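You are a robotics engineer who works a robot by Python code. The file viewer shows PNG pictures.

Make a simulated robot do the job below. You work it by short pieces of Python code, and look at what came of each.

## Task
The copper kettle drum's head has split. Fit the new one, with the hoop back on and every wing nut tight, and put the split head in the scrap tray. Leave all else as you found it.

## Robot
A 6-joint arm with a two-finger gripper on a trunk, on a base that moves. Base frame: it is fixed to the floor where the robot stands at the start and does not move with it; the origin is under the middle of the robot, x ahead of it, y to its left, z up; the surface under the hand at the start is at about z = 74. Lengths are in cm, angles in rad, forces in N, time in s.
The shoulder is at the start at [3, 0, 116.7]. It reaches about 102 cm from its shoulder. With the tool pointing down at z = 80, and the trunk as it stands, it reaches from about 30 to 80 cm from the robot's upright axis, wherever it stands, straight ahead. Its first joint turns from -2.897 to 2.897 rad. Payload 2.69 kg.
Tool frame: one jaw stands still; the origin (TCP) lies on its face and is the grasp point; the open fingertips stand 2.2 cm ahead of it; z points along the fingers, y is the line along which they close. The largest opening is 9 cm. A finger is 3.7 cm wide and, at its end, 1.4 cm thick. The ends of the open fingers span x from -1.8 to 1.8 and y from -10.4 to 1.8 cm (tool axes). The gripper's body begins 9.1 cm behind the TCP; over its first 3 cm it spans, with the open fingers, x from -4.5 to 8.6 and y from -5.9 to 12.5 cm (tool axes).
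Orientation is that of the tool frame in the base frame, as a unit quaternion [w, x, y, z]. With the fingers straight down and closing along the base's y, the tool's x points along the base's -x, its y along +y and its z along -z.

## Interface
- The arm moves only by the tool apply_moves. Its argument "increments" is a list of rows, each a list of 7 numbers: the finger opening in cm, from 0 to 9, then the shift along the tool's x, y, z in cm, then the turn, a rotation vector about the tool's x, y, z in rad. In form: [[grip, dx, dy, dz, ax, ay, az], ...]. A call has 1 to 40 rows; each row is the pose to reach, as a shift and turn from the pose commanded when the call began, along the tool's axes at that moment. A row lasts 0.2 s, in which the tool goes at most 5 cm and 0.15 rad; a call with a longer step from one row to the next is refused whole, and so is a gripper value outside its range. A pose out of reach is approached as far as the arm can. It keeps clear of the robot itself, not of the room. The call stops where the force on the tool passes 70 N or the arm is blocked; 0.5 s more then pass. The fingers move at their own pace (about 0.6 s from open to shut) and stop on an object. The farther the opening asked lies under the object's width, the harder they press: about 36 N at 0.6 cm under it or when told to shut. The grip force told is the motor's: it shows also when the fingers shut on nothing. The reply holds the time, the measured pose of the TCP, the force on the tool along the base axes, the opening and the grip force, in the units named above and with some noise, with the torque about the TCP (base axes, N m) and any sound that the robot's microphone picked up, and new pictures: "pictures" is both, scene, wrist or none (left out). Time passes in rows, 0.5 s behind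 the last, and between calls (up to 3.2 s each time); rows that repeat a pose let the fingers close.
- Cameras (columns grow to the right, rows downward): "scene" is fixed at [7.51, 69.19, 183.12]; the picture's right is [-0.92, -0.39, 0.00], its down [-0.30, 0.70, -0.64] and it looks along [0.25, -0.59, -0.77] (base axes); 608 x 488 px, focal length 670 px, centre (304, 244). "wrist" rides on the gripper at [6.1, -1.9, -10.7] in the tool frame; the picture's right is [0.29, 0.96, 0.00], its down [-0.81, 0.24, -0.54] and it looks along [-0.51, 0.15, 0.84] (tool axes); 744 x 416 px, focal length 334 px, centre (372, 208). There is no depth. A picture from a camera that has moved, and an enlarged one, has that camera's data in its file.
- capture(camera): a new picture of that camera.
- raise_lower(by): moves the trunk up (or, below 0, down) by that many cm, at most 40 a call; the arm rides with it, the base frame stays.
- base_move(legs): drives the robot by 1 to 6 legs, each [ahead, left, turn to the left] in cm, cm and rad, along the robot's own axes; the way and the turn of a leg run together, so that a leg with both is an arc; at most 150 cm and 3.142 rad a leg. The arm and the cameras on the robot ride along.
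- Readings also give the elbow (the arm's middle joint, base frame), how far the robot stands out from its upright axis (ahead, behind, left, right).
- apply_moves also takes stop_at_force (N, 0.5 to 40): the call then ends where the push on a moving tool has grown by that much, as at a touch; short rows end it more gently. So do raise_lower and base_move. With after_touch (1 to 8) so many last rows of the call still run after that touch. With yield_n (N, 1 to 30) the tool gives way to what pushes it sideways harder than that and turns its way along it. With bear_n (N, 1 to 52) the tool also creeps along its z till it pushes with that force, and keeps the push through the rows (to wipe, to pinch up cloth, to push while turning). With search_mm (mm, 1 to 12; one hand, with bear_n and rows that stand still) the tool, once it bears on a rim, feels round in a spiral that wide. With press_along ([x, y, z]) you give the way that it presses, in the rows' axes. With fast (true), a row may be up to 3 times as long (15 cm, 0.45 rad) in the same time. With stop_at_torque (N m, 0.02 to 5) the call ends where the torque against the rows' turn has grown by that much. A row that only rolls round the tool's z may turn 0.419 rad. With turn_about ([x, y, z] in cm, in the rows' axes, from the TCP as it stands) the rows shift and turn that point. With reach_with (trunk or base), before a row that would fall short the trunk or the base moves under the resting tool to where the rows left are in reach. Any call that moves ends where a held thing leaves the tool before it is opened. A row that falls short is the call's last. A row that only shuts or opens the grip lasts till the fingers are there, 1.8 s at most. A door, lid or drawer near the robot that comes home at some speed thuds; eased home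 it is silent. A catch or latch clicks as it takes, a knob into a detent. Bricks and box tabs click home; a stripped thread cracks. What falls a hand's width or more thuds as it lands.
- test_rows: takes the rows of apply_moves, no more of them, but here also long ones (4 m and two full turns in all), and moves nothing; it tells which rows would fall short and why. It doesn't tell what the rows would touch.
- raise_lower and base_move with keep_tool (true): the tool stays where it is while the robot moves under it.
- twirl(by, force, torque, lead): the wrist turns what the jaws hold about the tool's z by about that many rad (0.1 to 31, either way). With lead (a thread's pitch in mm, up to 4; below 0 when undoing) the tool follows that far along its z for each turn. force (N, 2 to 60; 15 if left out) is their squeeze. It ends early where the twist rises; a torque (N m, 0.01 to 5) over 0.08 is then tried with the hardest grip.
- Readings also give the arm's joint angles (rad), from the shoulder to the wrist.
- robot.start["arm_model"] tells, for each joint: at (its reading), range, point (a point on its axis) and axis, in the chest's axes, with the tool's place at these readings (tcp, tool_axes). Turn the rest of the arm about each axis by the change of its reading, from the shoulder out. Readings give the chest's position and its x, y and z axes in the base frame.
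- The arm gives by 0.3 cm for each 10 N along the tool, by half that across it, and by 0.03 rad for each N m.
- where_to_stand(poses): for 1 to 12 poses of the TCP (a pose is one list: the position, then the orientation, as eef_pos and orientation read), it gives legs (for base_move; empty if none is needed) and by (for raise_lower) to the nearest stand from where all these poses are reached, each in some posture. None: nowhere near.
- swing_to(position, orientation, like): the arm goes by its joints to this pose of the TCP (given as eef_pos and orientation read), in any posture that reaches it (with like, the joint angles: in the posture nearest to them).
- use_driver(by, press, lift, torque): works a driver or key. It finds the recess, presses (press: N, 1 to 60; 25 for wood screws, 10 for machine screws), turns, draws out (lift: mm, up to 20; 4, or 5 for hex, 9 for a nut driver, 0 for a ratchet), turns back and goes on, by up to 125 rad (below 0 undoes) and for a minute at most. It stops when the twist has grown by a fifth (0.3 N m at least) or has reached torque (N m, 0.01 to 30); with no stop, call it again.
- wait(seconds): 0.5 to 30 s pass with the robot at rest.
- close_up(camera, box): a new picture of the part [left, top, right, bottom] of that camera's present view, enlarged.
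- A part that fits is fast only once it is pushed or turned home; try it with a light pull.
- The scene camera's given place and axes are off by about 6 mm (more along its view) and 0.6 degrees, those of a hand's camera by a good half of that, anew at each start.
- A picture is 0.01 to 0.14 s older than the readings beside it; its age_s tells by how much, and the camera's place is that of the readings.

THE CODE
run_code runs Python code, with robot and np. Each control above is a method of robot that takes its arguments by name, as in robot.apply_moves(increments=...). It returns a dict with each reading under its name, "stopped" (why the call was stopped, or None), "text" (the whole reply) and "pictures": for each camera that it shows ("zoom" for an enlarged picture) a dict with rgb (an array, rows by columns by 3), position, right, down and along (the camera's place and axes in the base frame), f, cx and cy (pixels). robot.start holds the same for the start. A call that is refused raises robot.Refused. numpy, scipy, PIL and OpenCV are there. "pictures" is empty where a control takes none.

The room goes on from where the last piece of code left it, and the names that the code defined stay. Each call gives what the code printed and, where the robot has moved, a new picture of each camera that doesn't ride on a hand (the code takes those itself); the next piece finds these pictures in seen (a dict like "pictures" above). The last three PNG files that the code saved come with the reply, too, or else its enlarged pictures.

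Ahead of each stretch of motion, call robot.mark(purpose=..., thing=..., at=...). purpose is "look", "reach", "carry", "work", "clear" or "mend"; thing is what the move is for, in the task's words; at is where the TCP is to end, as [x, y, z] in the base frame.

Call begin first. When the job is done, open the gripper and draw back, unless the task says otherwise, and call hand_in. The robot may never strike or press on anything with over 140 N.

Request:
begin()

```text
The code runs in /workdir/runs/start0.
time: 0.0
eef_pos: [53.97, -14.27, 101.93]
orientation: [-0.001, 0.0, 1.0, 0.001]
contact_force: [-0.4, 0.4, 0.2]
wrist_torque: [0.0, 0.01, 0.02]
opening: 9.0
finger_force: 0.0
joint angles: [0.271, 0.522, 0.0, 1.843, 0.0, 0.775, -0.271]
elbow: [25.91, -6.21, 149.93]
trunk travel left (down, up): [-23.6, 30.4]
robot x, y, heading: [0.25, 0.18, -0.001]
stands out: [59.9, 27.0, 27.0, 27.0]
chest position: [0.34, -0.16, 116.69]
chest axes: [[1.0, 0.0, -0.003], [0.0, 1.0, 0.0007], [0.003, -0.0007, 1.0]]
at 0 s; pictures: scene
```

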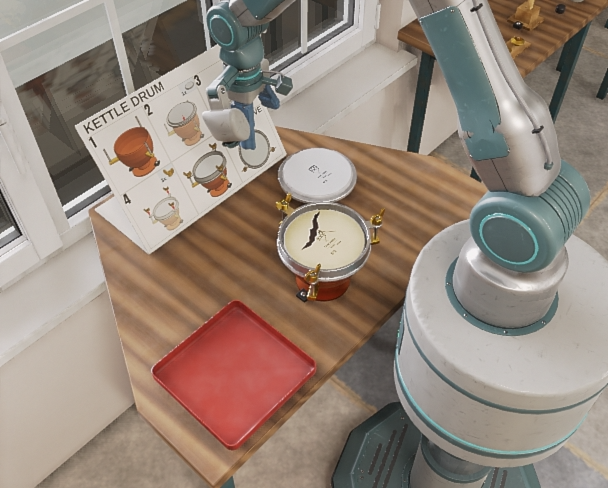

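```python
from PIL import Image
def save(p,n):
    Image.fromarray(p['rgb']).save(n)
print(robot.start.keys())
print(robot.start['arm_model'])
r=robot.close_up(camera='scene',box=[260,185,400,315]); save(r['pictures']['zoom'],'a.png'); zdrum=r['pictures']['zoom']
print({k:v for k,v in zdrum.items() if k!='rgb'}, zdrum['rgb'].shape)
r=robot.close_up(camera='scene',box=[70,45,295,255]); save(r['pictures']['zoom'],'b.png')
r=robot.capture(camera='wrist'); save(r['pictures']['wrist'],'c.png'); w0=r['pictures']['wrist']
print({k:v for k,v in w0.items() if k!='rgb'})
```

```text
dict_keys(['stopped', 'text', 'time', 'eef_pos', 'orientation', 'contact_force', 'wrist_torque', 'opening', 'finger_force', 'joint angles', 'elbow', 'trunk travel left (down, up)', 'robot x, y, heading', 'stands out', 'chest position', 'chest axes', 'pictures', 'arm_model'])
{'at': [0.27088, 0.52203, 0.0, 1.84342, 0.00052, 0.77423, -0.27122], 'range': [[-2.86234, 2.86234], [-1.46608, 2.05949], [0.0, 0.0], [0.03491, 2.56563], [-2.86234, 2.86234], [-2.00713, 2.00713], [-3.00197, 3.00197]], 'point': [[2.7, 0.07, -17.24], [2.65, 0.09, 0.08], [8.46, -1.53, 10.64], [25.34, -6.22, 33.34], [36.16, -9.22, 27.59], [53.4, -14.01, 9.48], [53.44, -14.01, 2.48]], 'axis': [[0.003, -0.0007, -1.0], [0.2676, 0.9635, 0.0001], [0.0, 0.0, 0.0], [0.2676, 0.9635, 0.0001], [0.6772, -0.188, -0.7114], [0.2679, 0.9634, 0.0005], [0.005, -0.0009, -1.0]], 'slides': [False, False, False, False, False, False, False], 'tcp': [53.52, -14.03, -14.32], 'tool_axes': [[-1.0, 0.0, -0.005], [0.0, 1.0, -0.0009], [0.005, -0.0009, -1.0]]}
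{'position': array([  7.51,  69.19, 183.12]), 'right': array([-0.9194, -0.3934,  0.    ]), 'down': array([-0.301 ,  0.7034, -0.6439]), 'along': array([ 0.2533, -0.592 , -0.7651]), 'f': 2516.5, 'cx': 206.4, 'cy': 221.5, 'age_s': 0.101} (488, 608, 3)
{'position': array([ 47.94, -16.19, 112.68]), 'right': array([-0.2874,  0.9578,  0.0014]), 'down': array([0.8096, 0.2422, 0.5346]), 'along': array([ 0.5118,  0.1548, -0.8451]), 'f': 333.9, 'cx': 372.0, 'cy': 208.0, 'age_s': 0.02}
at 0 s; pictures: a.png, b.png, c.png
```

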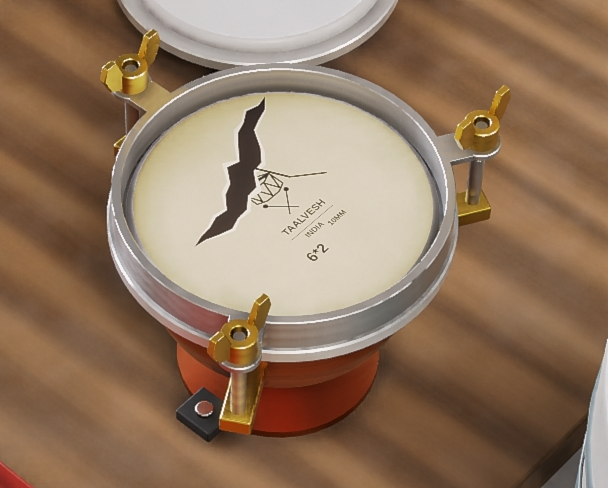

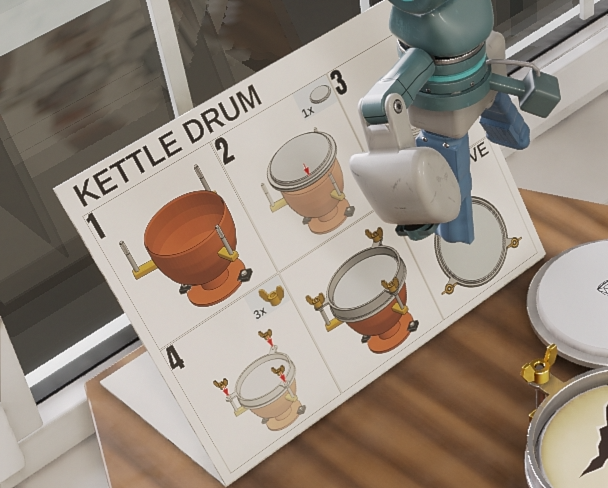

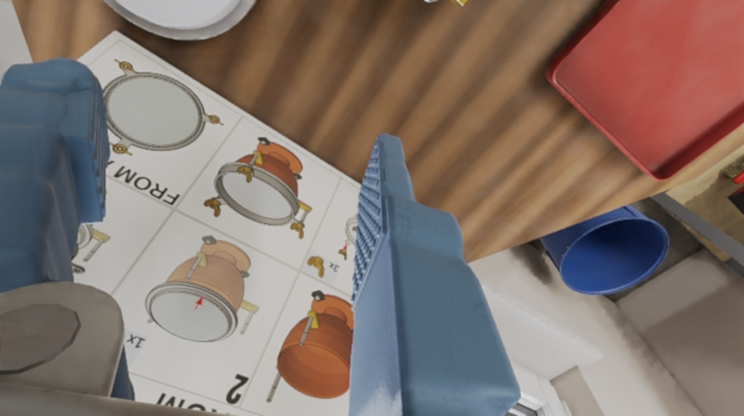

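```python
def ray(p,u,v):
    d=np.array(p['along'])+np.array(p['right'])*(u-p['cx'])/p['f']+np.array(p['down'])*(v-p['cy'])/p['f']
    return np.array(p['position'],float),d/np.linalg.norm(d)
def atz(p,u,v,z):
    o,d=ray(p,u,v); return o+d*(z-o[2])/d[2]
def proj(p,X):
    X=np.asarray(X,float)-np.array(p['position']); a=X@np.array(p['along'])
    return np.stack([p['cx']+p['f']*(X@np.array(p['right']))/a,p['cy']+p['f']*(X@np.array(p['down']))/a],-1)
def cu(cam,box,n=None):
    p=robot.close_up(camera=cam,box=box)['pictures']['zoom']
    if n: save(p,n)
    return p
znew=cu('scene',[268,135,370,217],'a.png')
zd2=cu('scene',[280,240,382,322],'b.png')
zd3=cu('scene',[270,185,392,283],'c.png')
s0=robot.start['pictures']['scene']
for uv in [(235,300),(316,370),(232,448),(152,371),(318,176),(325,285),(89,211),(136,408),(217,487),(410,310),(283,128),(440,157)]:
    print(uv,atz(s0,*uv,74).round(1))
print(atz(zdrum,283,205,86))
```

```text
(235, 300) [50.5  3.5 74. ]
(316, 370) [29.7 11.7 74. ]
(232, 448) [37.1 31.1 74. ]
(152, 371) [57.3 23.7 74. ]
(318, 176) [ 48.8 -35.5  74. ]
(325, 285) [35.5 -6.9 74. ]
(89, 211) [91.3 -5.3 74. ]
(136, 408) [56.  31.2 74. ]
(217, 487) [36.3 37.9 74. ]
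(410, 310) [17.8 -7.9 74. ]
(283, 128) [ 63.3 -47.9  74. ]
(440, 157) [ 24.5 -53.   74. ]
[36.52147589 -8.49122467 86.        ]
at 0 s; pictures: a.png, b.png, c.png
```

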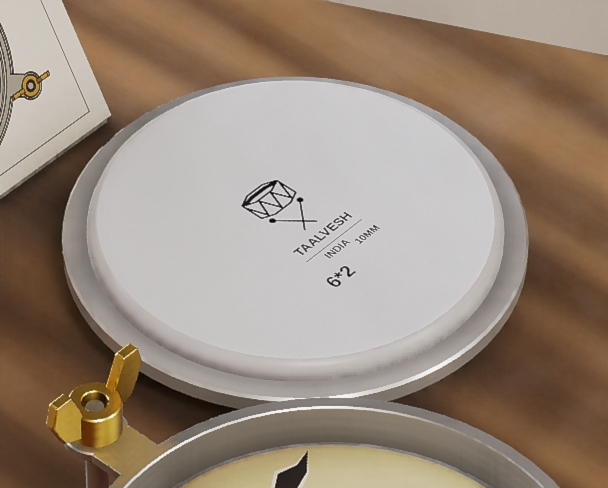

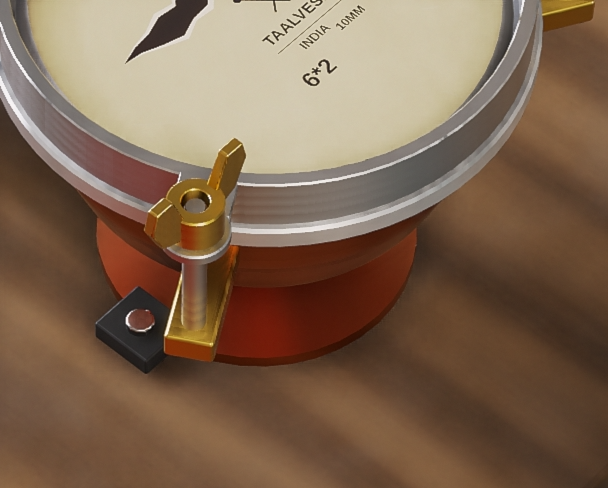

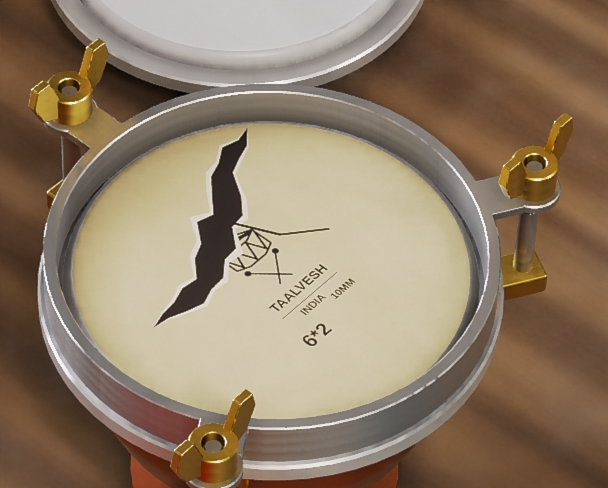

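```python
p=cu('wrist',[80,30,340,260]); Image.fromarray(p['rgb'][::-1,::-1]).save('a.png')
p=cu('wrist',[120,210,380,416]); Image.fromarray(p['rgb'][::-1,::-1]).save('b.png')
wnew=cu('wrist',[85,0,275,106],'c.png')
print(wnew['rgb'].shape)
```

```text
(416, 744, 3)
at 0 s; pictures: a.png, b.png, c.png
```

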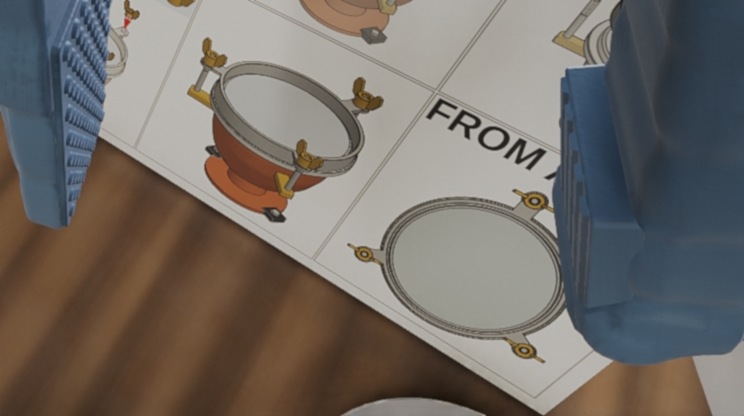

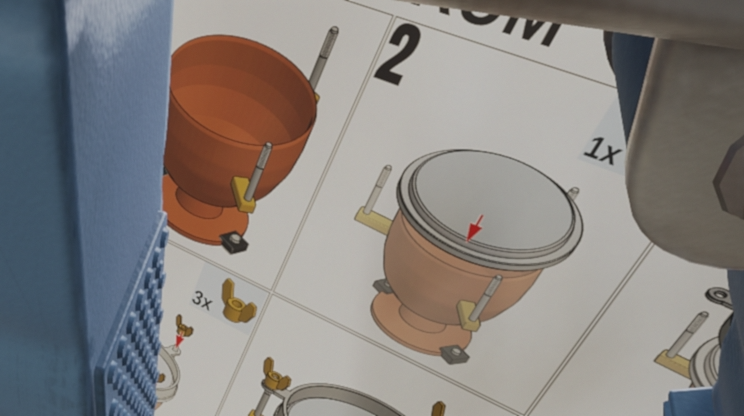

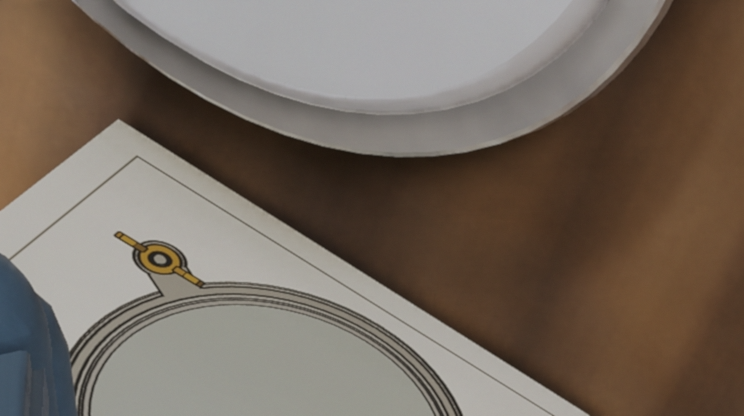

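```python
from scipy.optimize import least_squares
import cv2
def circ_res(p,pts,c,r):
    out=[]
    for u,v in pts:
        X=atz(p,u,v,c[2]); out.append(np.hypot(*(X[:2]-c[:2]))-r)
    return np.array(out)
def fitc(p,pts,z):
    X=np.array([atz(p,u,v,z) for u,v in pts]); 
    s=least_squares(lambda q:np.hypot(X[:,0]-q[0],X[:,1]-q[1])-q[2],[X[:,0].mean(),X[:,1].mean(),8]); return s.x.round(2),np.abs(s.fun).max().round(2)
ps=[(62,235),(300,77),(528,240),(300,397),(430,372),(490,327),(100,318),(130,122),(450,122)]
pw=[(73,0),(150,65),(250,122),(400,156),(500,143),(600,92),(671,0)]
for z in [74.5,75,76,77,78,79,80]:
    print(z,fitc(znew,ps,z),fitc(wnew,pw,z))
ph=[(270,85),(44,250),(497,250),(270,427),(400,390),(120,380),(400,118),(140,120)]
for z in [84,86,88,90,92]:
    print(z,fitc(zd3,ph,z),[atz(zd3,*uv,z+1.2).round(2) for uv in [(69,86),(535,162),(213,441)]])
# foot
print(fitc(zd2,[(97,240),(417,245),(270,359),(370,322),(110,280),(400,290)],74.5))
p=cu('wrist',[400,0,500,56],'a.png')
p=cu('scene',[195,95,295,175],'b.png')
```

```text
74.5 (array([ 48.95, -35.64,   9.  ]), np.float64(0.11)) (array([ 47.66, -35.67,   9.63]), np.float64(0.04))
75 (array([ 48.76, -35.16,   8.96]), np.float64(0.11)) (array([ 47.67, -35.42,   9.5 ]), np.float64(0.04))
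76 (array([ 48.37, -34.2 ,   8.88]), np.float64(0.11)) (array([ 47.67, -34.91,   9.25]), np.float64(0.04))
77 (array([ 47.99, -33.23,   8.79]), np.float64(0.11)) (array([ 47.68, -34.4 ,   9.  ]), np.float64(0.04))
78 (array([ 47.61, -32.27,   8.71]), np.float64(0.11)) (array([ 47.69, -33.89,   8.75]), np.float64(0.03))
79 (array([ 47.23, -31.3 ,   8.63]), np.float64(0.11)) (array([ 47.69, -33.38,   8.5 ]), np.float64(0.03))
80 (array([ 46.85, -30.33,   8.55]), np.float64(0.11)) (array([ 47.7 , -32.87,   8.24]), np.float64(0.03))
84 (array([ 37.61, -11.21,   8.79]), np.float64(0.23)) [array([ 47.99, -15.08,  85.2 ]), array([ 29.29, -18.56,  85.2 ]), array([35.66, -0.67, 85.2 ])]
86 (array([37.  , -9.59,  8.61]), np.float64(0.22)) [array([ 47.17, -13.36,  87.2 ]), array([ 28.85, -16.77,  87.2 ]), array([35.08,  0.76, 87.2 ])]
88 (array([36.4 , -7.97,  8.43]), np.float64(0.22)) [array([ 46.34, -11.63,  89.2 ]), array([ 28.4 , -14.97,  89.2 ]), array([34.51,  2.19, 89.2 ])]
90 (array([35.79, -6.35,  8.26]), np.float64(0.21)) [array([45.51, -9.91, 91.2 ]), array([ 27.96, -13.18,  91.2 ]), array([33.93,  3.61, 91.2 ])]
92 (array([35.18, -4.72,  8.08]), np.float64(0.21)) [array([44.69, -8.19, 93.2 ]), array([ 27.51, -11.39,  93.2 ]), array([33.36,  5.04, 93.2 ])]
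(array([36.34, -8.03,  5.47]), np.float64(0.03))
at 0 s; pictures: a.png, b.png
```

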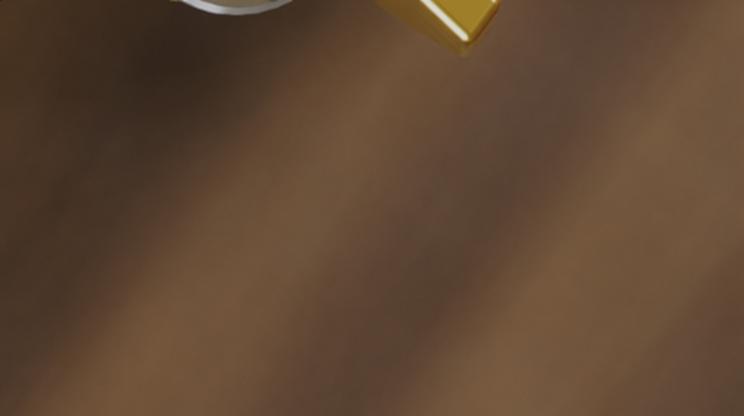

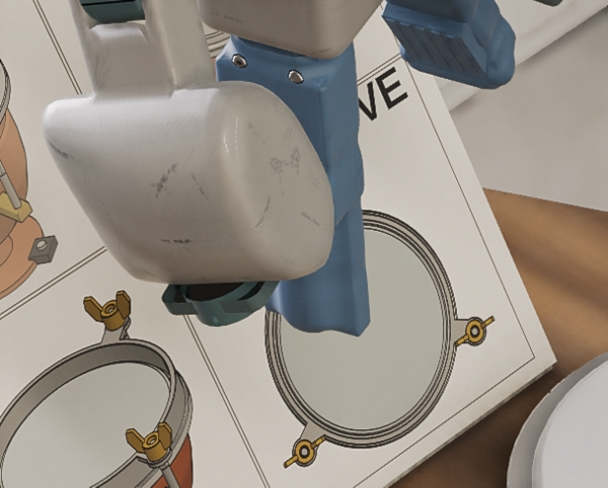

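```python
from scipy.spatial.transform import Rotation as Rot
zA=cu('scene',[268,188,300,214]); zB=cu('scene',[361,206,393,232]); zC=cu('scene',[297,261,329,287])
Image.fromarray(np.hstack([zA['rgb'],zB['rgb'],zC['rgb']])).save('a.png')
p=cu('scene',[160,0,360,160],'b.png')
p=cu('scene',[130,280,350,457],'c.png'); ztray=p
for a,b in [((97,42),(35,95)),((565,118),(510,162)),((243,393),(180,450))]:
    A=atz(zd3,*a,90.3);B=atz(zd3,*b,90.3); d=A-B; print(A.round(2),B.round(2),np.linalg.norm(d),np.degrees(np.arctan2(d[1],d[0])))
AM=robot.start['arm_model']
def q2R(q): return Rot.from_quat([q[1],q[2],q[3],q[0]]).as_matrix()
def R2q(R):
    q=Rot.from_matrix(R).as_quat(); return [q[3],q[0],q[1],q[2]]
def fk(q,st):
    R=np.eye(3); t=np.zeros(3); pts=[]
    for i in range(7):
        ax=np.array(AM['axis'][i]); p=np.array(AM['point'][i]); pts.append(R@p+t)
        if np.linalg.norm(ax)<.5: continue
        Ri=Rot.from_rotvec(ax/np.linalg.norm(ax)*(q[i]-AM['at'][i])).as_matrix()
        t=R@(p-Ri@p)+t; R=R@Ri
    C=np.array(st['chest axes']).T; c=np.array(st['chest position'])
    return C@(R@np.array(AM['tcp'])+t)+c, C@R@np.array(AM['tool_axes']).T, [C@p+c for p in pts]
print(fk(robot.start['joint angles'],robot.start))
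```

```text
[ 45.85 -13.26  90.3 ] [46.89 -9.74 90.3 ] 3.66732114655972 -106.33063637434223
[ 27.85 -16.58  90.3 ] [ 29.02 -13.62  90.3 ] 3.183541176440078 -111.5547837201787
[34.04  0.57 90.3 ] [35.1   3.79 90.3 ] 3.386850253566031 -108.21348207551574
(array([ 53.81511266, -14.19499042, 102.21338787]), array([[-1.00001573e+00, -3.39562064e-05,  1.59423828e-03],
       [-2.80976460e-05,  1.00000054e+00, -4.64901913e-04],
       [-1.59422416e-03, -4.64949570e-04, -1.00001627e+00]]), [array([ 2.9882800e+00, -7.7932000e-02,  9.9441949e+01]), array([ 2.99024095e+00, -7.00562353e-02,  1.16762113e+02]), array([  8.83142092,  -1.69806455, 127.30373092]), array([ 25.7783015 ,  -6.40580638, 149.95033559]), array([ 36.58319888,  -9.40377413, 144.1708209 ]), array([ 53.77617122, -14.18534688, 126.01377791]), array([ 53.7923293 , -14.18229994, 119.01364973])])
at 0 s; pictures: a.png, b.png, c.png
```

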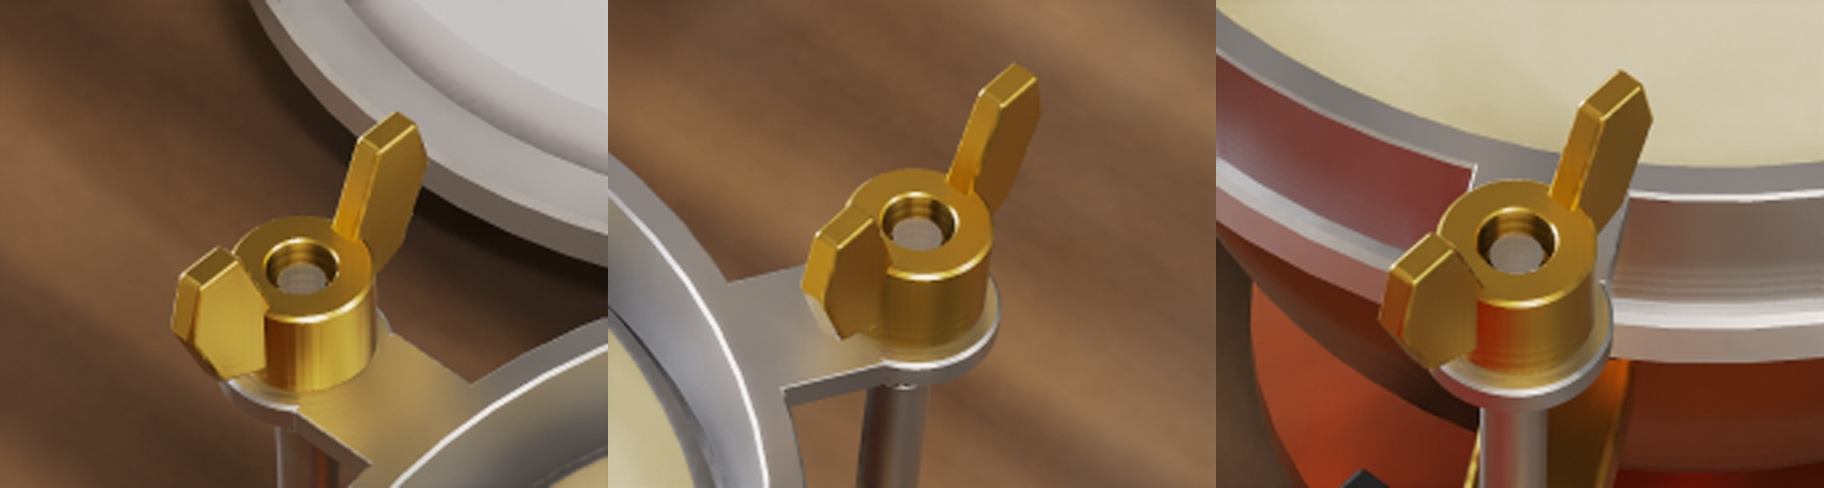

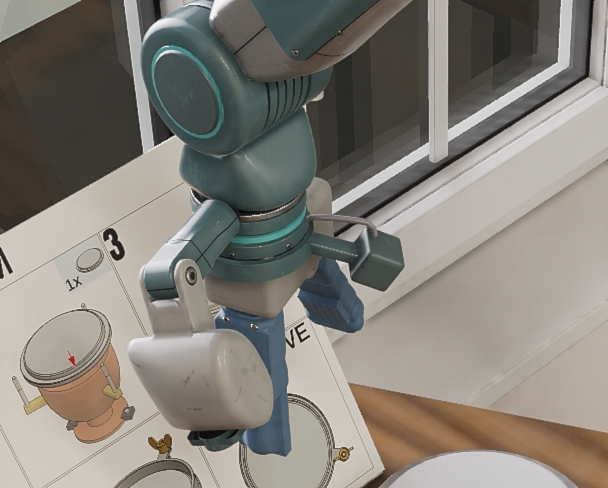

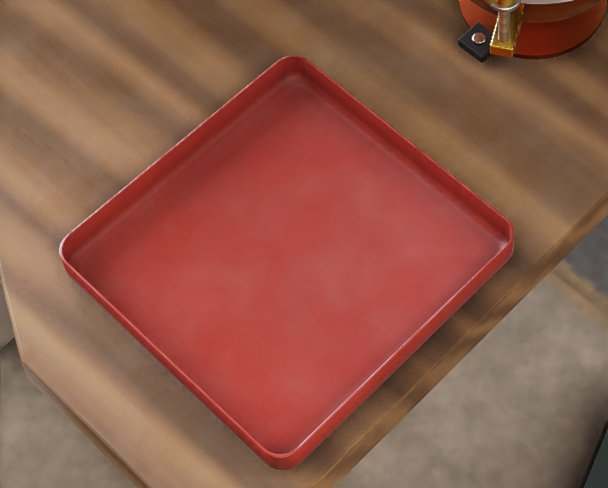

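```python
def tri(obs):
    A=np.zeros((3,3));b=np.zeros(3)
    for p,(u,v) in obs:
        o,d=ray(p,u,v); M=np.eye(3)-np.outer(d,d); A+=M; b+=M@o
    X=np.linalg.solve(A,b)
    return X,[np.linalg.norm(np.cross(X-ray(p,*uv)[0],ray(p,*uv)[1])).round(2) for p,uv in obs]
st=robot.start
P=np.array(st['eef_pos']);R=q2R(st['orientation'])
from PIL import ImageDraw
def draw(p,pts,n,col='red',r=2,scale=1):
    im=Image.fromarray(p['rgb']).resize((p['rgb'].shape[1]*scale,p['rgb'].shape[0]*scale),Image.LANCZOS); d=ImageDraw.Draw(im)
    for X in pts:
        u,v=proj(p,X)*scale; d.ellipse([u-r,v-r,u+r,v+r],fill=col)
    if n: im.save(n)
    return im
pts=[P+R@np.array(x) for x in [(0,0,0),(0,0,2.2),(1.8,0,2.2),(-1.8,0,2.2),(1.8,-9,2.2),(-1.8,-9,2.2),(0,-9,0),(1.8,0,0),(-1.8,0,0)]]
zh=cu('scene',[215,70,315,160]); draw(zh,pts,'a.png'); draw(w0,pts,'b.png',scale=2)
```

```text
at 0 s; pictures: a.png, b.png
```

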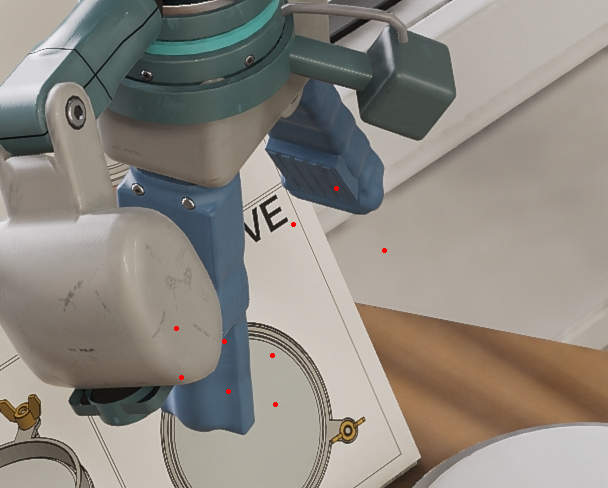

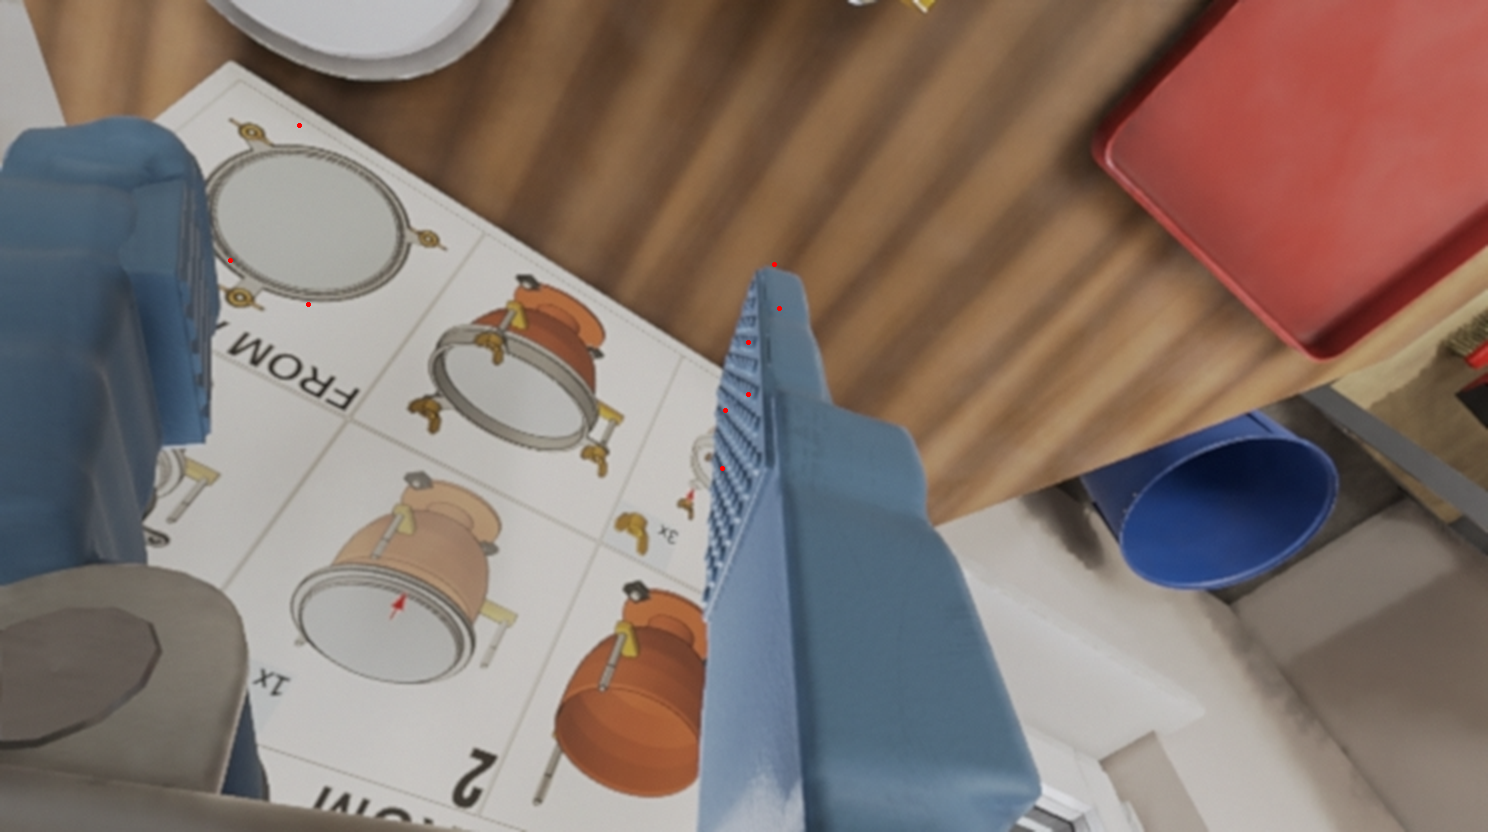

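```python
r=robot.capture(camera='wrist'); print(r['text'])
def Rz(a): return Rot.from_rotvec([0,0,a]).as_matrix()
R0=np.diag([-1.,1,-1])
def Rd(deg): return Rz(np.radians(deg))@R0   # tool down, turned by deg about the base z
CMD=[np.array(st['eef_pos'],float),q2R(st['orientation'])]
def rows(poses,ref=None):
    P0,Rr=ref or CMD
    return [[float(g)]+list(map(float,Rr.T@(np.array(p)-P0)))+list(map(float,Rot.from_matrix(Rr.T@R).as_rotvec())) for g,p,R in poses]
for nm,xy in dict(A=(46.3,-11.6),B=(28.4,-15),C=(34.5,2.2)).items():
    for sg in (1,-1):
        ps=[(3,(*xy,92),Rd(0))]+[(3,(*xy,92),Rd(sg*a)) for a in range(20,200,20)]
        print(nm,sg,robot.test_rows(increments=rows(ps))['text'])
```

```text
taken
A 1 would fall short: row 10 (row 10: joint 6 at its end (1 is at the shoulder); short by 0.2 cm and 0.297 rad; another posture of the arm reaches the last pose; with reach_with the robot looks for a place from which the rows are in reach)
A -1 every row is in reach
B 1 would fall short: row 1, 2, 3, 4, 5, 6, 7, 8, 9, 10 (row 1: joint 3 at its end (1 is at the shoulder); short by 1.1 cm and 0.0 rad; the last pose is in reach with the trunk moved by 5.0 cm; with reach_with the robot looks for a place from which the rows are in reach)
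B -1 would fall short: row 1, 2, 3, 4, 5, 6, 7, 8, 9, 10 (row 1: joint 3 at its end (1 is at the shoulder); short by 1.1 cm and 0.0 rad; the last pose is in reach with the trunk moved by 5.0 cm; with reach_with the robot looks for a place from which the rows are in reach)
C 1 every row is in reach
C -1 every row is in reach
at 0 s; pictures: scene
```

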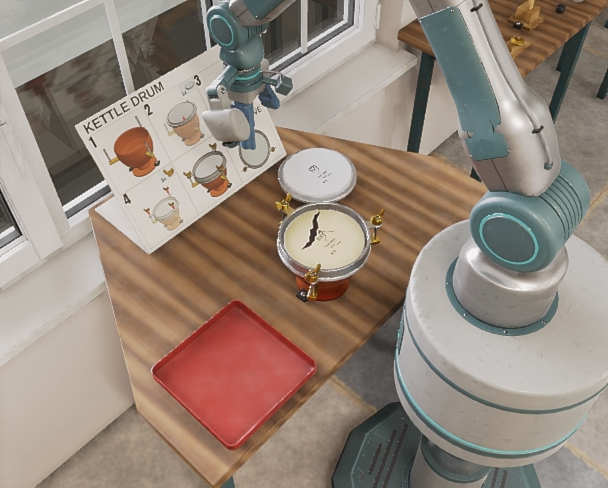

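```python
def Rside(head,pitch,up=1):
    h=np.radians(head);p=np.radians(pitch)
    z=np.array([np.cos(h)*np.cos(p),np.sin(h)*np.cos(p),-np.sin(p)])
    y=up*np.array([np.cos(h)*np.sin(p),np.sin(h)*np.sin(p),np.cos(p)])
    return np.stack([np.cross(y,z),y,z],1)
def pose(p,R): return list(map(float,p))+list(map(float,R2q(R)))
for up in (1,-1):
    poses=[pose((46.3,-11.6,92),Rd(72)),pose((28.4,-15,92),Rd(72)),pose((34.5,2.2,92),Rd(72)),pose((29.3,-5.6,87),Rside(-19.5,0,up)),pose((29.3,-5.6,93),Rside(-19.5,0,up)),pose((41,-31,78),Rside(-22,15,up)),pose((36.5,18,78),Rside(0,15,up))]
    print(robot.where_to_stand(poses=poses)['text'])
rng=np.array(AM['range']); idx=[0,1,3,4,5,6]
def ik(p,R,st,q0):
    def f(x):
        q=np.zeros(7);q[idx]=x; P,RR,_=fk(q,st)
        return np.r_[(P-p)/20,Rot.from_matrix(R.T@RR).as_rotvec()]
    x0=np.clip(np.array(q0)[idx],rng[idx,0]+1e-3,rng[idx,1]-1e-3)
    s=least_squares(f,x0,bounds=(rng[idx,0],rng[idx,1])); q=np.zeros(7);q[idx]=s.x
    return q,np.abs(s.fun).max()
st2=dict(st); st2['chest position']=np.array(st['chest position'])+[-25,0,0]
for p,R in [((46.3,-11.6,92),Rd(72)),((28.4,-15,92),Rd(72)),((29.3,-5.6,87),Rside(-19.5,0)),((41,-31,78),Rside(-22,15)),((36.5,18,78),Rside(0,15))]:
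    q,e=ik(np.array(p),R,st2,st['joint angles']); print(q.round(2),round(e,3),[x.round(0) for x in fk(q,st2)[2][3:6]])
```

```text
legs: [[-15.0, -15.0, 0.0]]
by: 0.0
legs: [[-15.0, -7.5, 0.0]]
by: 0.0
[ 0.17  1.02  0.    1.18  0.    0.94 -1.42] 0.0 [array([ 14.,  -6., 135.]), array([ 26.,  -8., 131.]), array([ 46., -12., 116.])]
[ 0.29  0.7   0.    1.88  0.    0.57 -1.54] 0.0 [array([  6.,  -8., 145.]), array([ 15., -11., 137.]), array([ 28., -15., 116.])]
[-0.08  1.32  0.    2.23  0.46 -1.94  1.75] 0.0 [array([ 18.,   3., 123.]), array([ 17.,   3., 110.]), array([ 7.,  2., 87.])]
[ 0.49  1.36  0.    1.7  -0.11 -1.23  1.58] 0.0 [array([ 14., -19., 121.]), array([ 18., -21., 110.]), array([ 20., -22.,  84.])]
[-0.47  1.35  0.    1.91  0.46 -1.42  1.63] 0.0 [array([ 14.,  18., 122.]), array([ 16.,  19., 109.]), array([14., 18., 84.])]
at 0 s; pictures: scene
```

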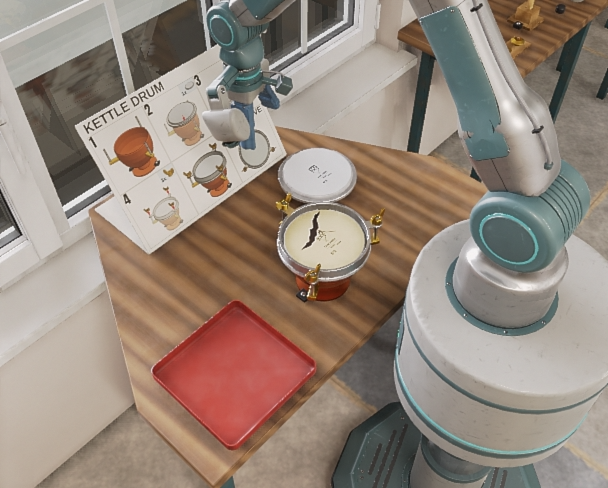

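```python
robot.mark(purpose='reach',thing='near wing nut',at=[28,-14.3,102])
st=robot.base_move(legs=[[-26,0,0]]); print(st['text'])
w1=robot.capture(camera='wrist')['pictures']['wrist']; save(w1,'a.png')
print({k:v for k,v in st['pictures']['scene'].items() if k!='rgb'})
```

```text
time: 2.2
eef_pos: [28.43, -14.62, 102.02]
orientation: [-0.001, 0.003, 1.0, 0.0]
contact_force: [-0.8, -0.2, -1.3]
wrist_torque: [-0.02, 0.01, 0.0]
opening: 9.0
finger_force: 0.0
joint angles: [0.272, 0.522, 0.0, 1.843, 0.002, 0.775, -0.272]
elbow: [0.2, -6.6, 150.06]
trunk travel left (down, up): [-23.6, 30.4]
robot x, y, heading: [-25.53, 0.3, -0.01]
stands out: [59.9, 27.0, 27.0, 27.0]
chest position: [-25.22, 0.03, 116.69]
chest axes: [[1.0, -0.0064, -0.0027], [0.0064, 1.0, 0.0007], [0.0027, -0.0007, 1.0]]
{'position': array([  7.51,  69.19, 183.12]), 'right': array([-0.9194, -0.3934,  0.    ]), 'down': array([-0.301 ,  0.7034, -0.6439]), 'along': array([ 0.2533, -0.592 , -0.7651]), 'f': 670.4, 'cx': 304.0, 'cy': 244.0, 'age_s': 0.098}
at 2 s; pictures: scene, a.png
```

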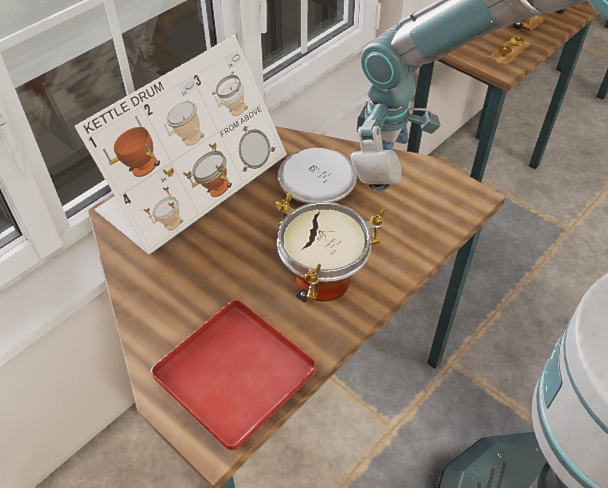

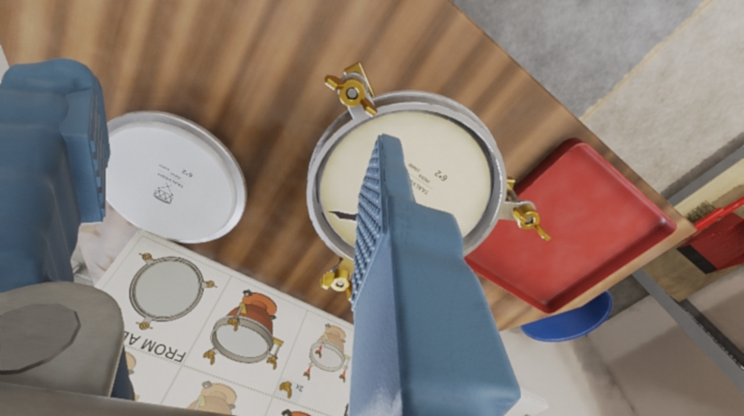

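```python
st1=st
def cuat(cam,X,w,n=None,full=None):
    full=full or robot.capture(camera=cam)['pictures'][cam]
    H,W=full['rgb'].shape[:2]
    u,v=proj(full,X) if len(X)==3 else X
    h=w*H/W
    l=int(round(np.clip(u-w/2,0,W-w))); t=int(round(np.clip(v-h/2,0,H-h)))
    return cu(cam,[l,t,l+int(w),min(H,t+int(round(h)))],n)
w1B=cuat('wrist',(352,94),124,'a.png');w1C=cuat('wrist',(528,218),124,'b.png');w1A=cuat('wrist',(340,280),124,'c.png')
w1N=cuat('wrist',(175,177),270); w1D=cuat('wrist',(410,180),380)
print({k:v for k,v in w1B.items() if k!='rgb'});print({k:v for k,v in w1.items() if k!='rgb'})
```

```text
{'position': array([ 22.16, -16.35, 112.72]), 'right': array([-2.809e-01,  9.597e-01,  4.000e-04]), 'down': array([0.8108, 0.2371, 0.535 ]), 'along': array([ 0.5135,  0.1506, -0.8448]), 'f': 2003.5, 'cx': 492.0, 'cy': 895.0, 'age_s': 0.017}
{'position': array([ 22.16, -16.35, 112.72]), 'right': array([-2.809e-01,  9.597e-01,  4.000e-04]), 'down': array([0.8108, 0.2371, 0.535 ]), 'along': array([ 0.5135,  0.1506, -0.8448]), 'f': 333.9, 'cx': 372.0, 'cy': 208.0, 'age_s': 0.017}
at 2 s; pictures: a.png, b.png, c.png
```

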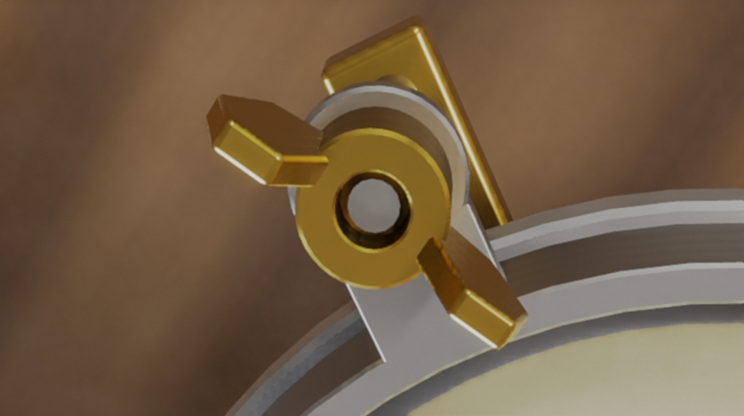

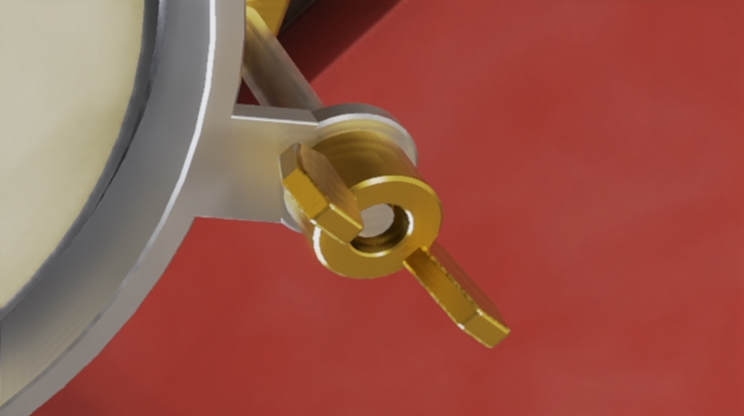

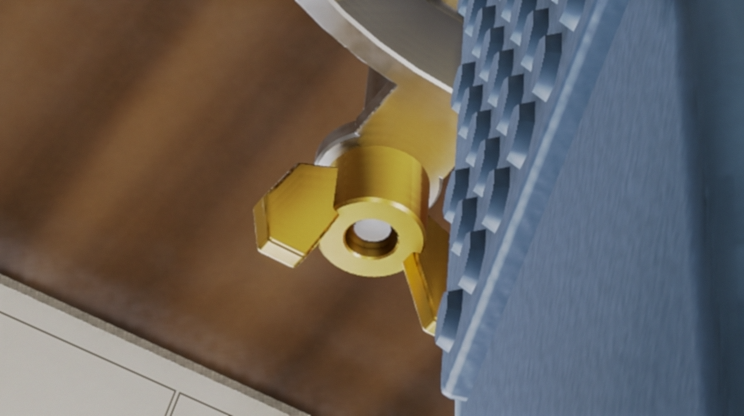

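```python
OBS=dict(A=[(zA,(303,265)),(w1A,(371,238))],B=[(zB,(311,222)),(w1B,(373,209))],C=[(zC,(301,239)),(w1C,(378,227))],
 Bw1=[(zB,(400,82)),(w1B,(246,152))],Bw2=[(zB,(237,225)),(w1B,(482,318))],
 Cw1=[(zC,(394,91)),(w1C,(336,222))],Cw2=[(zC,(208,255)),(w1C,(487,331))],
 Aw1=[(zA,(387,130)),(w1A,(280,254))])
for k,o in OBS.items(): 
    X,e=tri(o); print(k,X.round(2),e)
for z in (88.5,89,89.5):
    P=[atz(*[o[1][0],*o[1][1]],z) for o in (OBS['A'],OBS['B'],OBS['C'])]
    print(z,np.round(P,2),[np.linalg.norm(P[i]-P[i-1]).round(2) for i in range(3)])
    P=[atz(*[o[0][0],*o[0][1]],z) for o in (OBS['A'],OBS['B'],OBS['C'])]
    print(z,np.round(P,2),[np.linalg.norm(P[i]-P[i-1]).round(2) for i in range(3)])
save(w1N,'a.png');save(w1D,'b.png'); p=cu('scene',[190,50,295,175],'c.png')
```

```text
A [ 46.75 -12.52  88.21] [np.float64(0.04), np.float64(0.04)]
B [ 28.46 -16.05  87.92] [np.float64(0.2), np.float64(0.2)]
C [34.52  1.7  88.39] [np.float64(0.18), np.float64(0.18)]
Bw1 [ 27.98 -17.61  89.05] [np.float64(0.2), np.float64(0.2)]
Bw2 [ 28.99 -14.53  89.18] [np.float64(0.19), np.float64(0.19)]
Cw1 [34.03  0.22 89.57] [np.float64(0.19), np.float64(0.19)]
Cw2 [35.03  3.21 89.68] [np.float64(0.16), np.float64(0.16)]
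Aw1 [ 46.29 -14.02  89.38] [np.float64(0.07), np.float64(0.07)]
88.5 [[ 46.52 -12.58  88.5 ]
 [ 28.11 -16.06  88.5 ]
 [ 34.27   1.6   88.5 ]] [np.float64(18.73), np.float64(18.73), np.float64(18.7)]
88.5 [[ 46.6  -12.24  88.5 ]
 [ 28.54 -15.58  88.5 ]
 [ 34.68   1.71  88.5 ]] [np.float64(18.34), np.float64(18.36), np.float64(18.34)]
89 [[ 46.01 -12.66  89.  ]
 [ 27.99 -16.06  89.  ]
 [ 34.02   1.23  89.  ]] [np.float64(18.35), np.float64(18.34), np.float64(18.31)]
89 [[ 46.39 -11.81  89.  ]
 [ 28.43 -15.13  89.  ]
 [ 34.54   2.06  89.  ]] [np.float64(18.25), np.float64(18.27), np.float64(18.25)]
89.5 [[ 45.51 -12.73  89.5 ]
 [ 27.86 -16.07  89.5 ]
 [ 33.77   0.86  89.5 ]] [np.float64(17.96), np.float64(17.96), np.float64(17.93)]
89.5 [[ 46.19 -11.38  89.5 ]
 [ 28.32 -14.69  89.5 ]
 [ 34.39   2.42  89.5 ]] [np.float64(18.15), np.float64(18.17), np.float64(18.15)]
at 2 s; pictures: a.png, b.png, c.png
```

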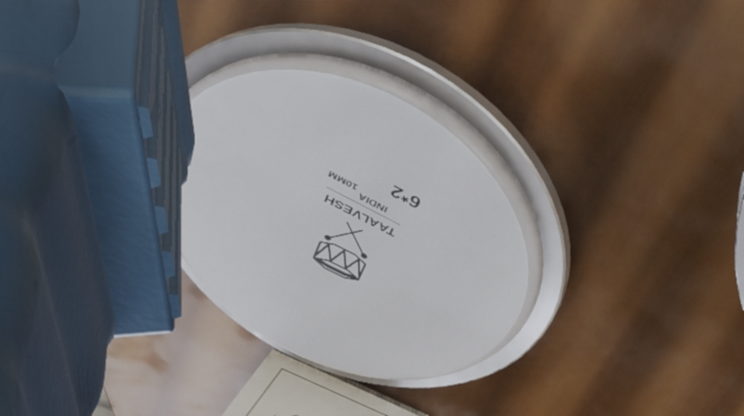

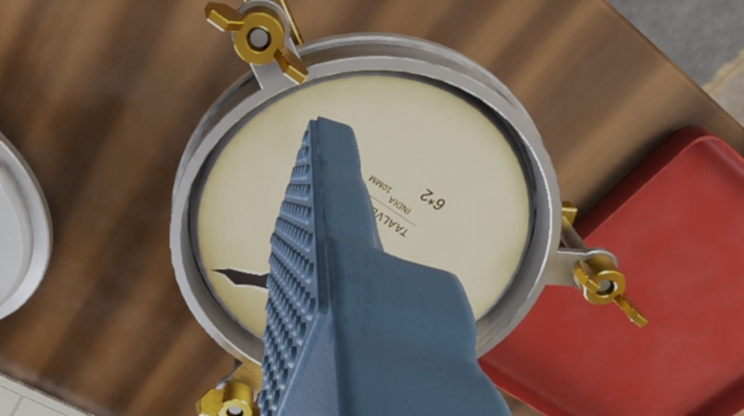

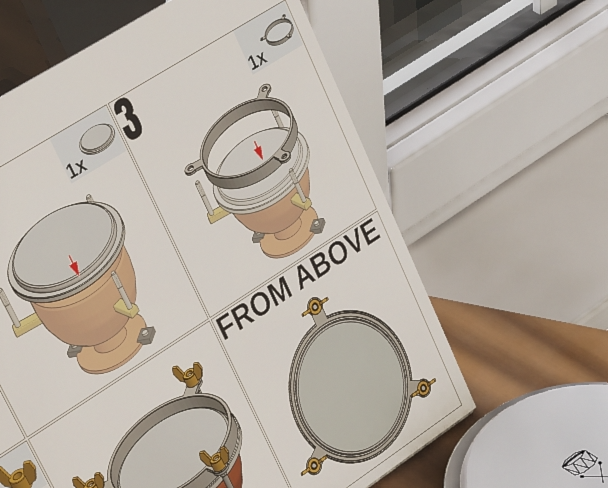

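```python
from scipy.spatial.transform import Slerp
LOG=[]
def sync(s):
    CMD[0]=np.array(s['eef_pos'],float); CMD[1]=q2R(s['orientation'])
def yaw_of(R): 
    M=R@R0.T; return np.degrees(np.arctan2(M[1,0],M[0,0]))
def brief(s):
    R=q2R(s['orientation'])
    print('t',s['time'],'p',s['eef_pos'],'yaw %.1f'%yaw_of(R),'z',R[:,2].round(3),'F',s['contact_force'],'T',s['wrist_torque'],'open',s['opening'],s['finger_force'],'q7',s['joint angles'][-1],'stop',s['stopped'])
    extra=[l for l in s['text'].split('\n') if not l.startswith(('time','eef_pos','orientation','contact_force','wrist_torque','opening','finger_force','joint angles','elbow','trunk travel','robot x','stands out','chest'))]
    if extra: print('   ',extra)
def send(poses,quiet=False,**kw):
    global st
    st=robot.apply_moves(increments=rows(poses),**kw); LOG.append(st)
    if st['stopped'] or 'yield_n' in kw or 'bear_n' in kw: sync(st)
    else: CMD[0]=np.array(poses[-1][1],float); CMD[1]=poses[-1][2]
    if not quiet: brief(st)
    return st
def ease(n):
    # trapezoid-like progress in n rows
    if n<=2: return np.arange(1,n+1)/n
    v=np.ones(n); v[0]=v[-1]=0.5
    return np.cumsum(v)/v.sum()
def seg(g,p0,Ra,p1,Rb,v=4.0,w=0.14,g0=None):
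    p0=np.array(p0,float);p1=np.array(p1,float)
    rv=Rot.from_matrix(Ra.T@Rb).as_rotvec()
    m=max(np.linalg.norm(p1-p0)/v,np.linalg.norm(rv)/w); n=int(np.ceil(m-1e-9)); n=max(n,1)
    if n>=2: n+=1
    return [(g,p0+(p1-p0)*s,Ra@Rot.from_rotvec(rv*s).as_matrix()) for s in ease(n)]
def onaxis(xy,z,yaw,off):
    R=Rd(yaw); return np.array([xy[0],xy[1],z])+R[:,1]*off, R
sync(st)
NB=np.array([28.2,-16.05])
p,R=onaxis(NB,94.3,-108,0.9)
robot.mark(purpose='reach',thing='near wing nut',at=list(map(float,p)))
try:
    send(seg(2.0,*CMD,p,R,w=0.35))
except robot.Refused as e:
    print('refused',e); send(seg(2.0,*CMD,p,R))
st2=st
w2=robot.capture(camera='wrist')['pictures']['wrist']; save(w2,'a.png')
w2B=cuat('wrist',[*NB,88.5],150,'b.png')
```

```text
refused row 1 steps farther than a row can; nothing moved
t 6.2 p [29.15, -16.03, 94.32] yaw -108.0 z [-0.003 -0.002 -1.   ] F [-0.6, 0.3, 0.3] T [0.0, -0.06, 0.0] open 1.95 0.0 q7 1.581 stop None
    ["joints allow a turn about the tool's z of: [1.396, -4.538]"]
at 6 s; pictures: scene, a.png, b.png
```

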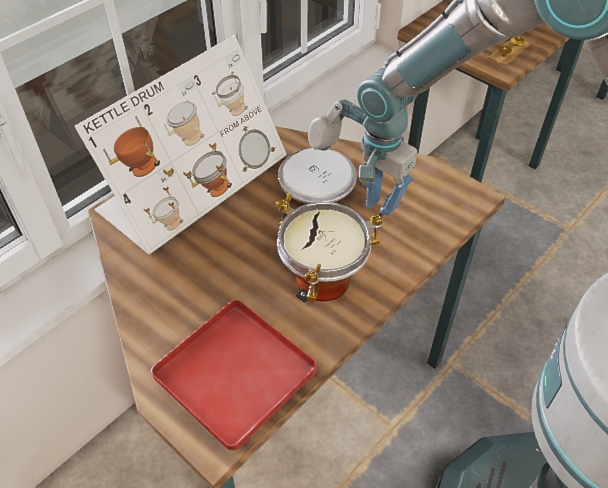

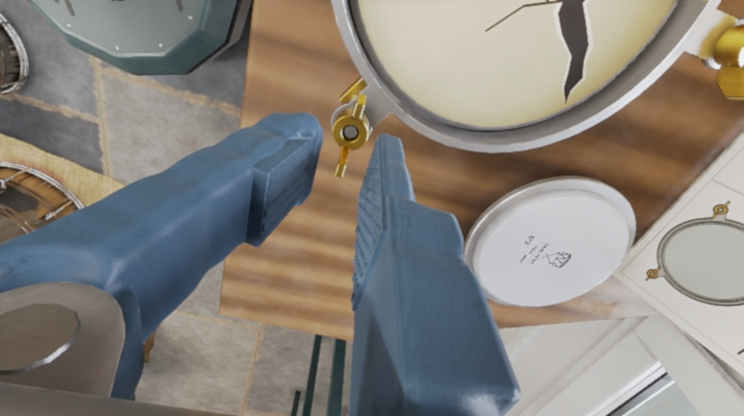

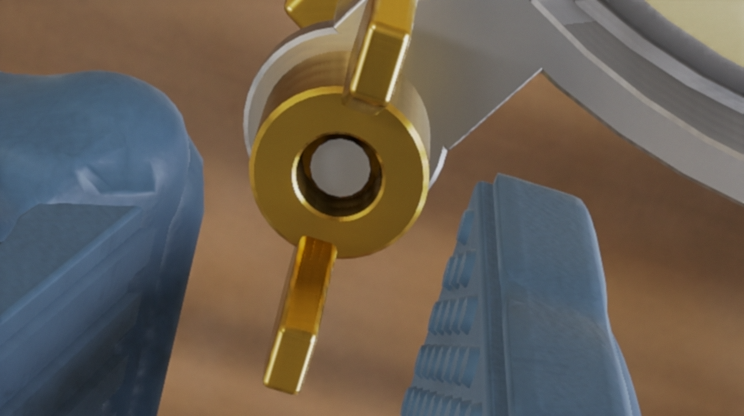

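```python
w2N=cuat('wrist',(550,245),250,'a.png')
w2K=cuat('wrist',(672,250),200,'b.png')
w1K=cuat('wrist',(160,275),200,'c.png',full=w1) if False else None
zF=cuat('scene',(385,205),100,'c.png')
```

```text
at 6 s; pictures: a.png, b.png, c.png
```

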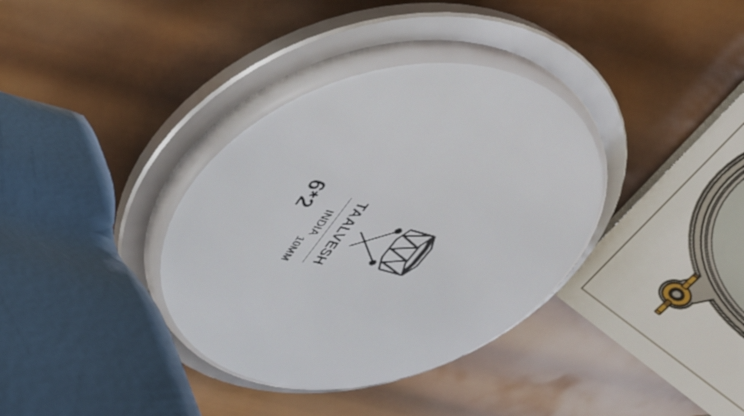

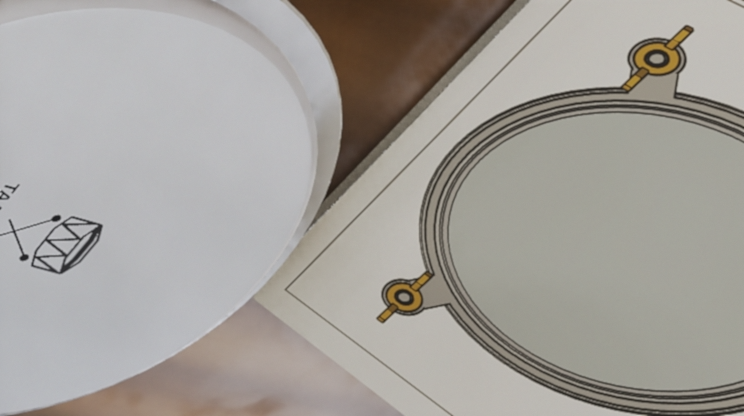

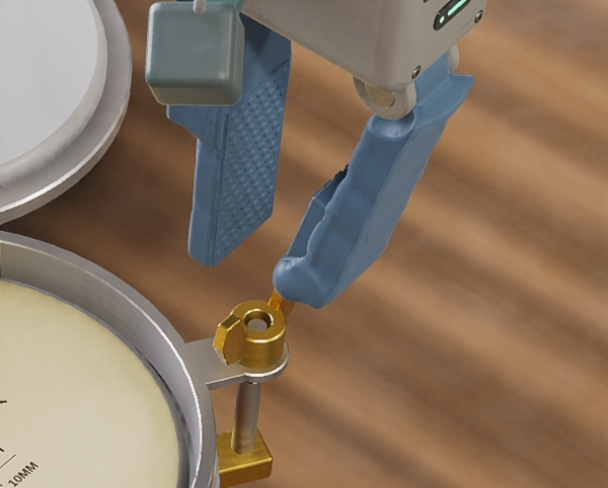

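```python
def crop(p,box,s):
    l,t,r,b=box
    q=dict(p); q['rgb']=np.array(Image.fromarray(p['rgb']).crop(box).resize(((r-l)*s,(b-t)*s),Image.BICUBIC))
    q['f']=p['f']*s;q['cx']=(p['cx']-l)*s;q['cy']=(p['cy']-t)*s; return q
w1K=crop(w1,(110,220,240,340),6); save(w1K,'a.png')
w0K=crop(w0,(90,20,240,170),5); save(w0K,'b.png')
zK=cu('scene',[215,115,317,197],'c.png')
```

```text
at 6 s; pictures: a.png, b.png, c.png
```

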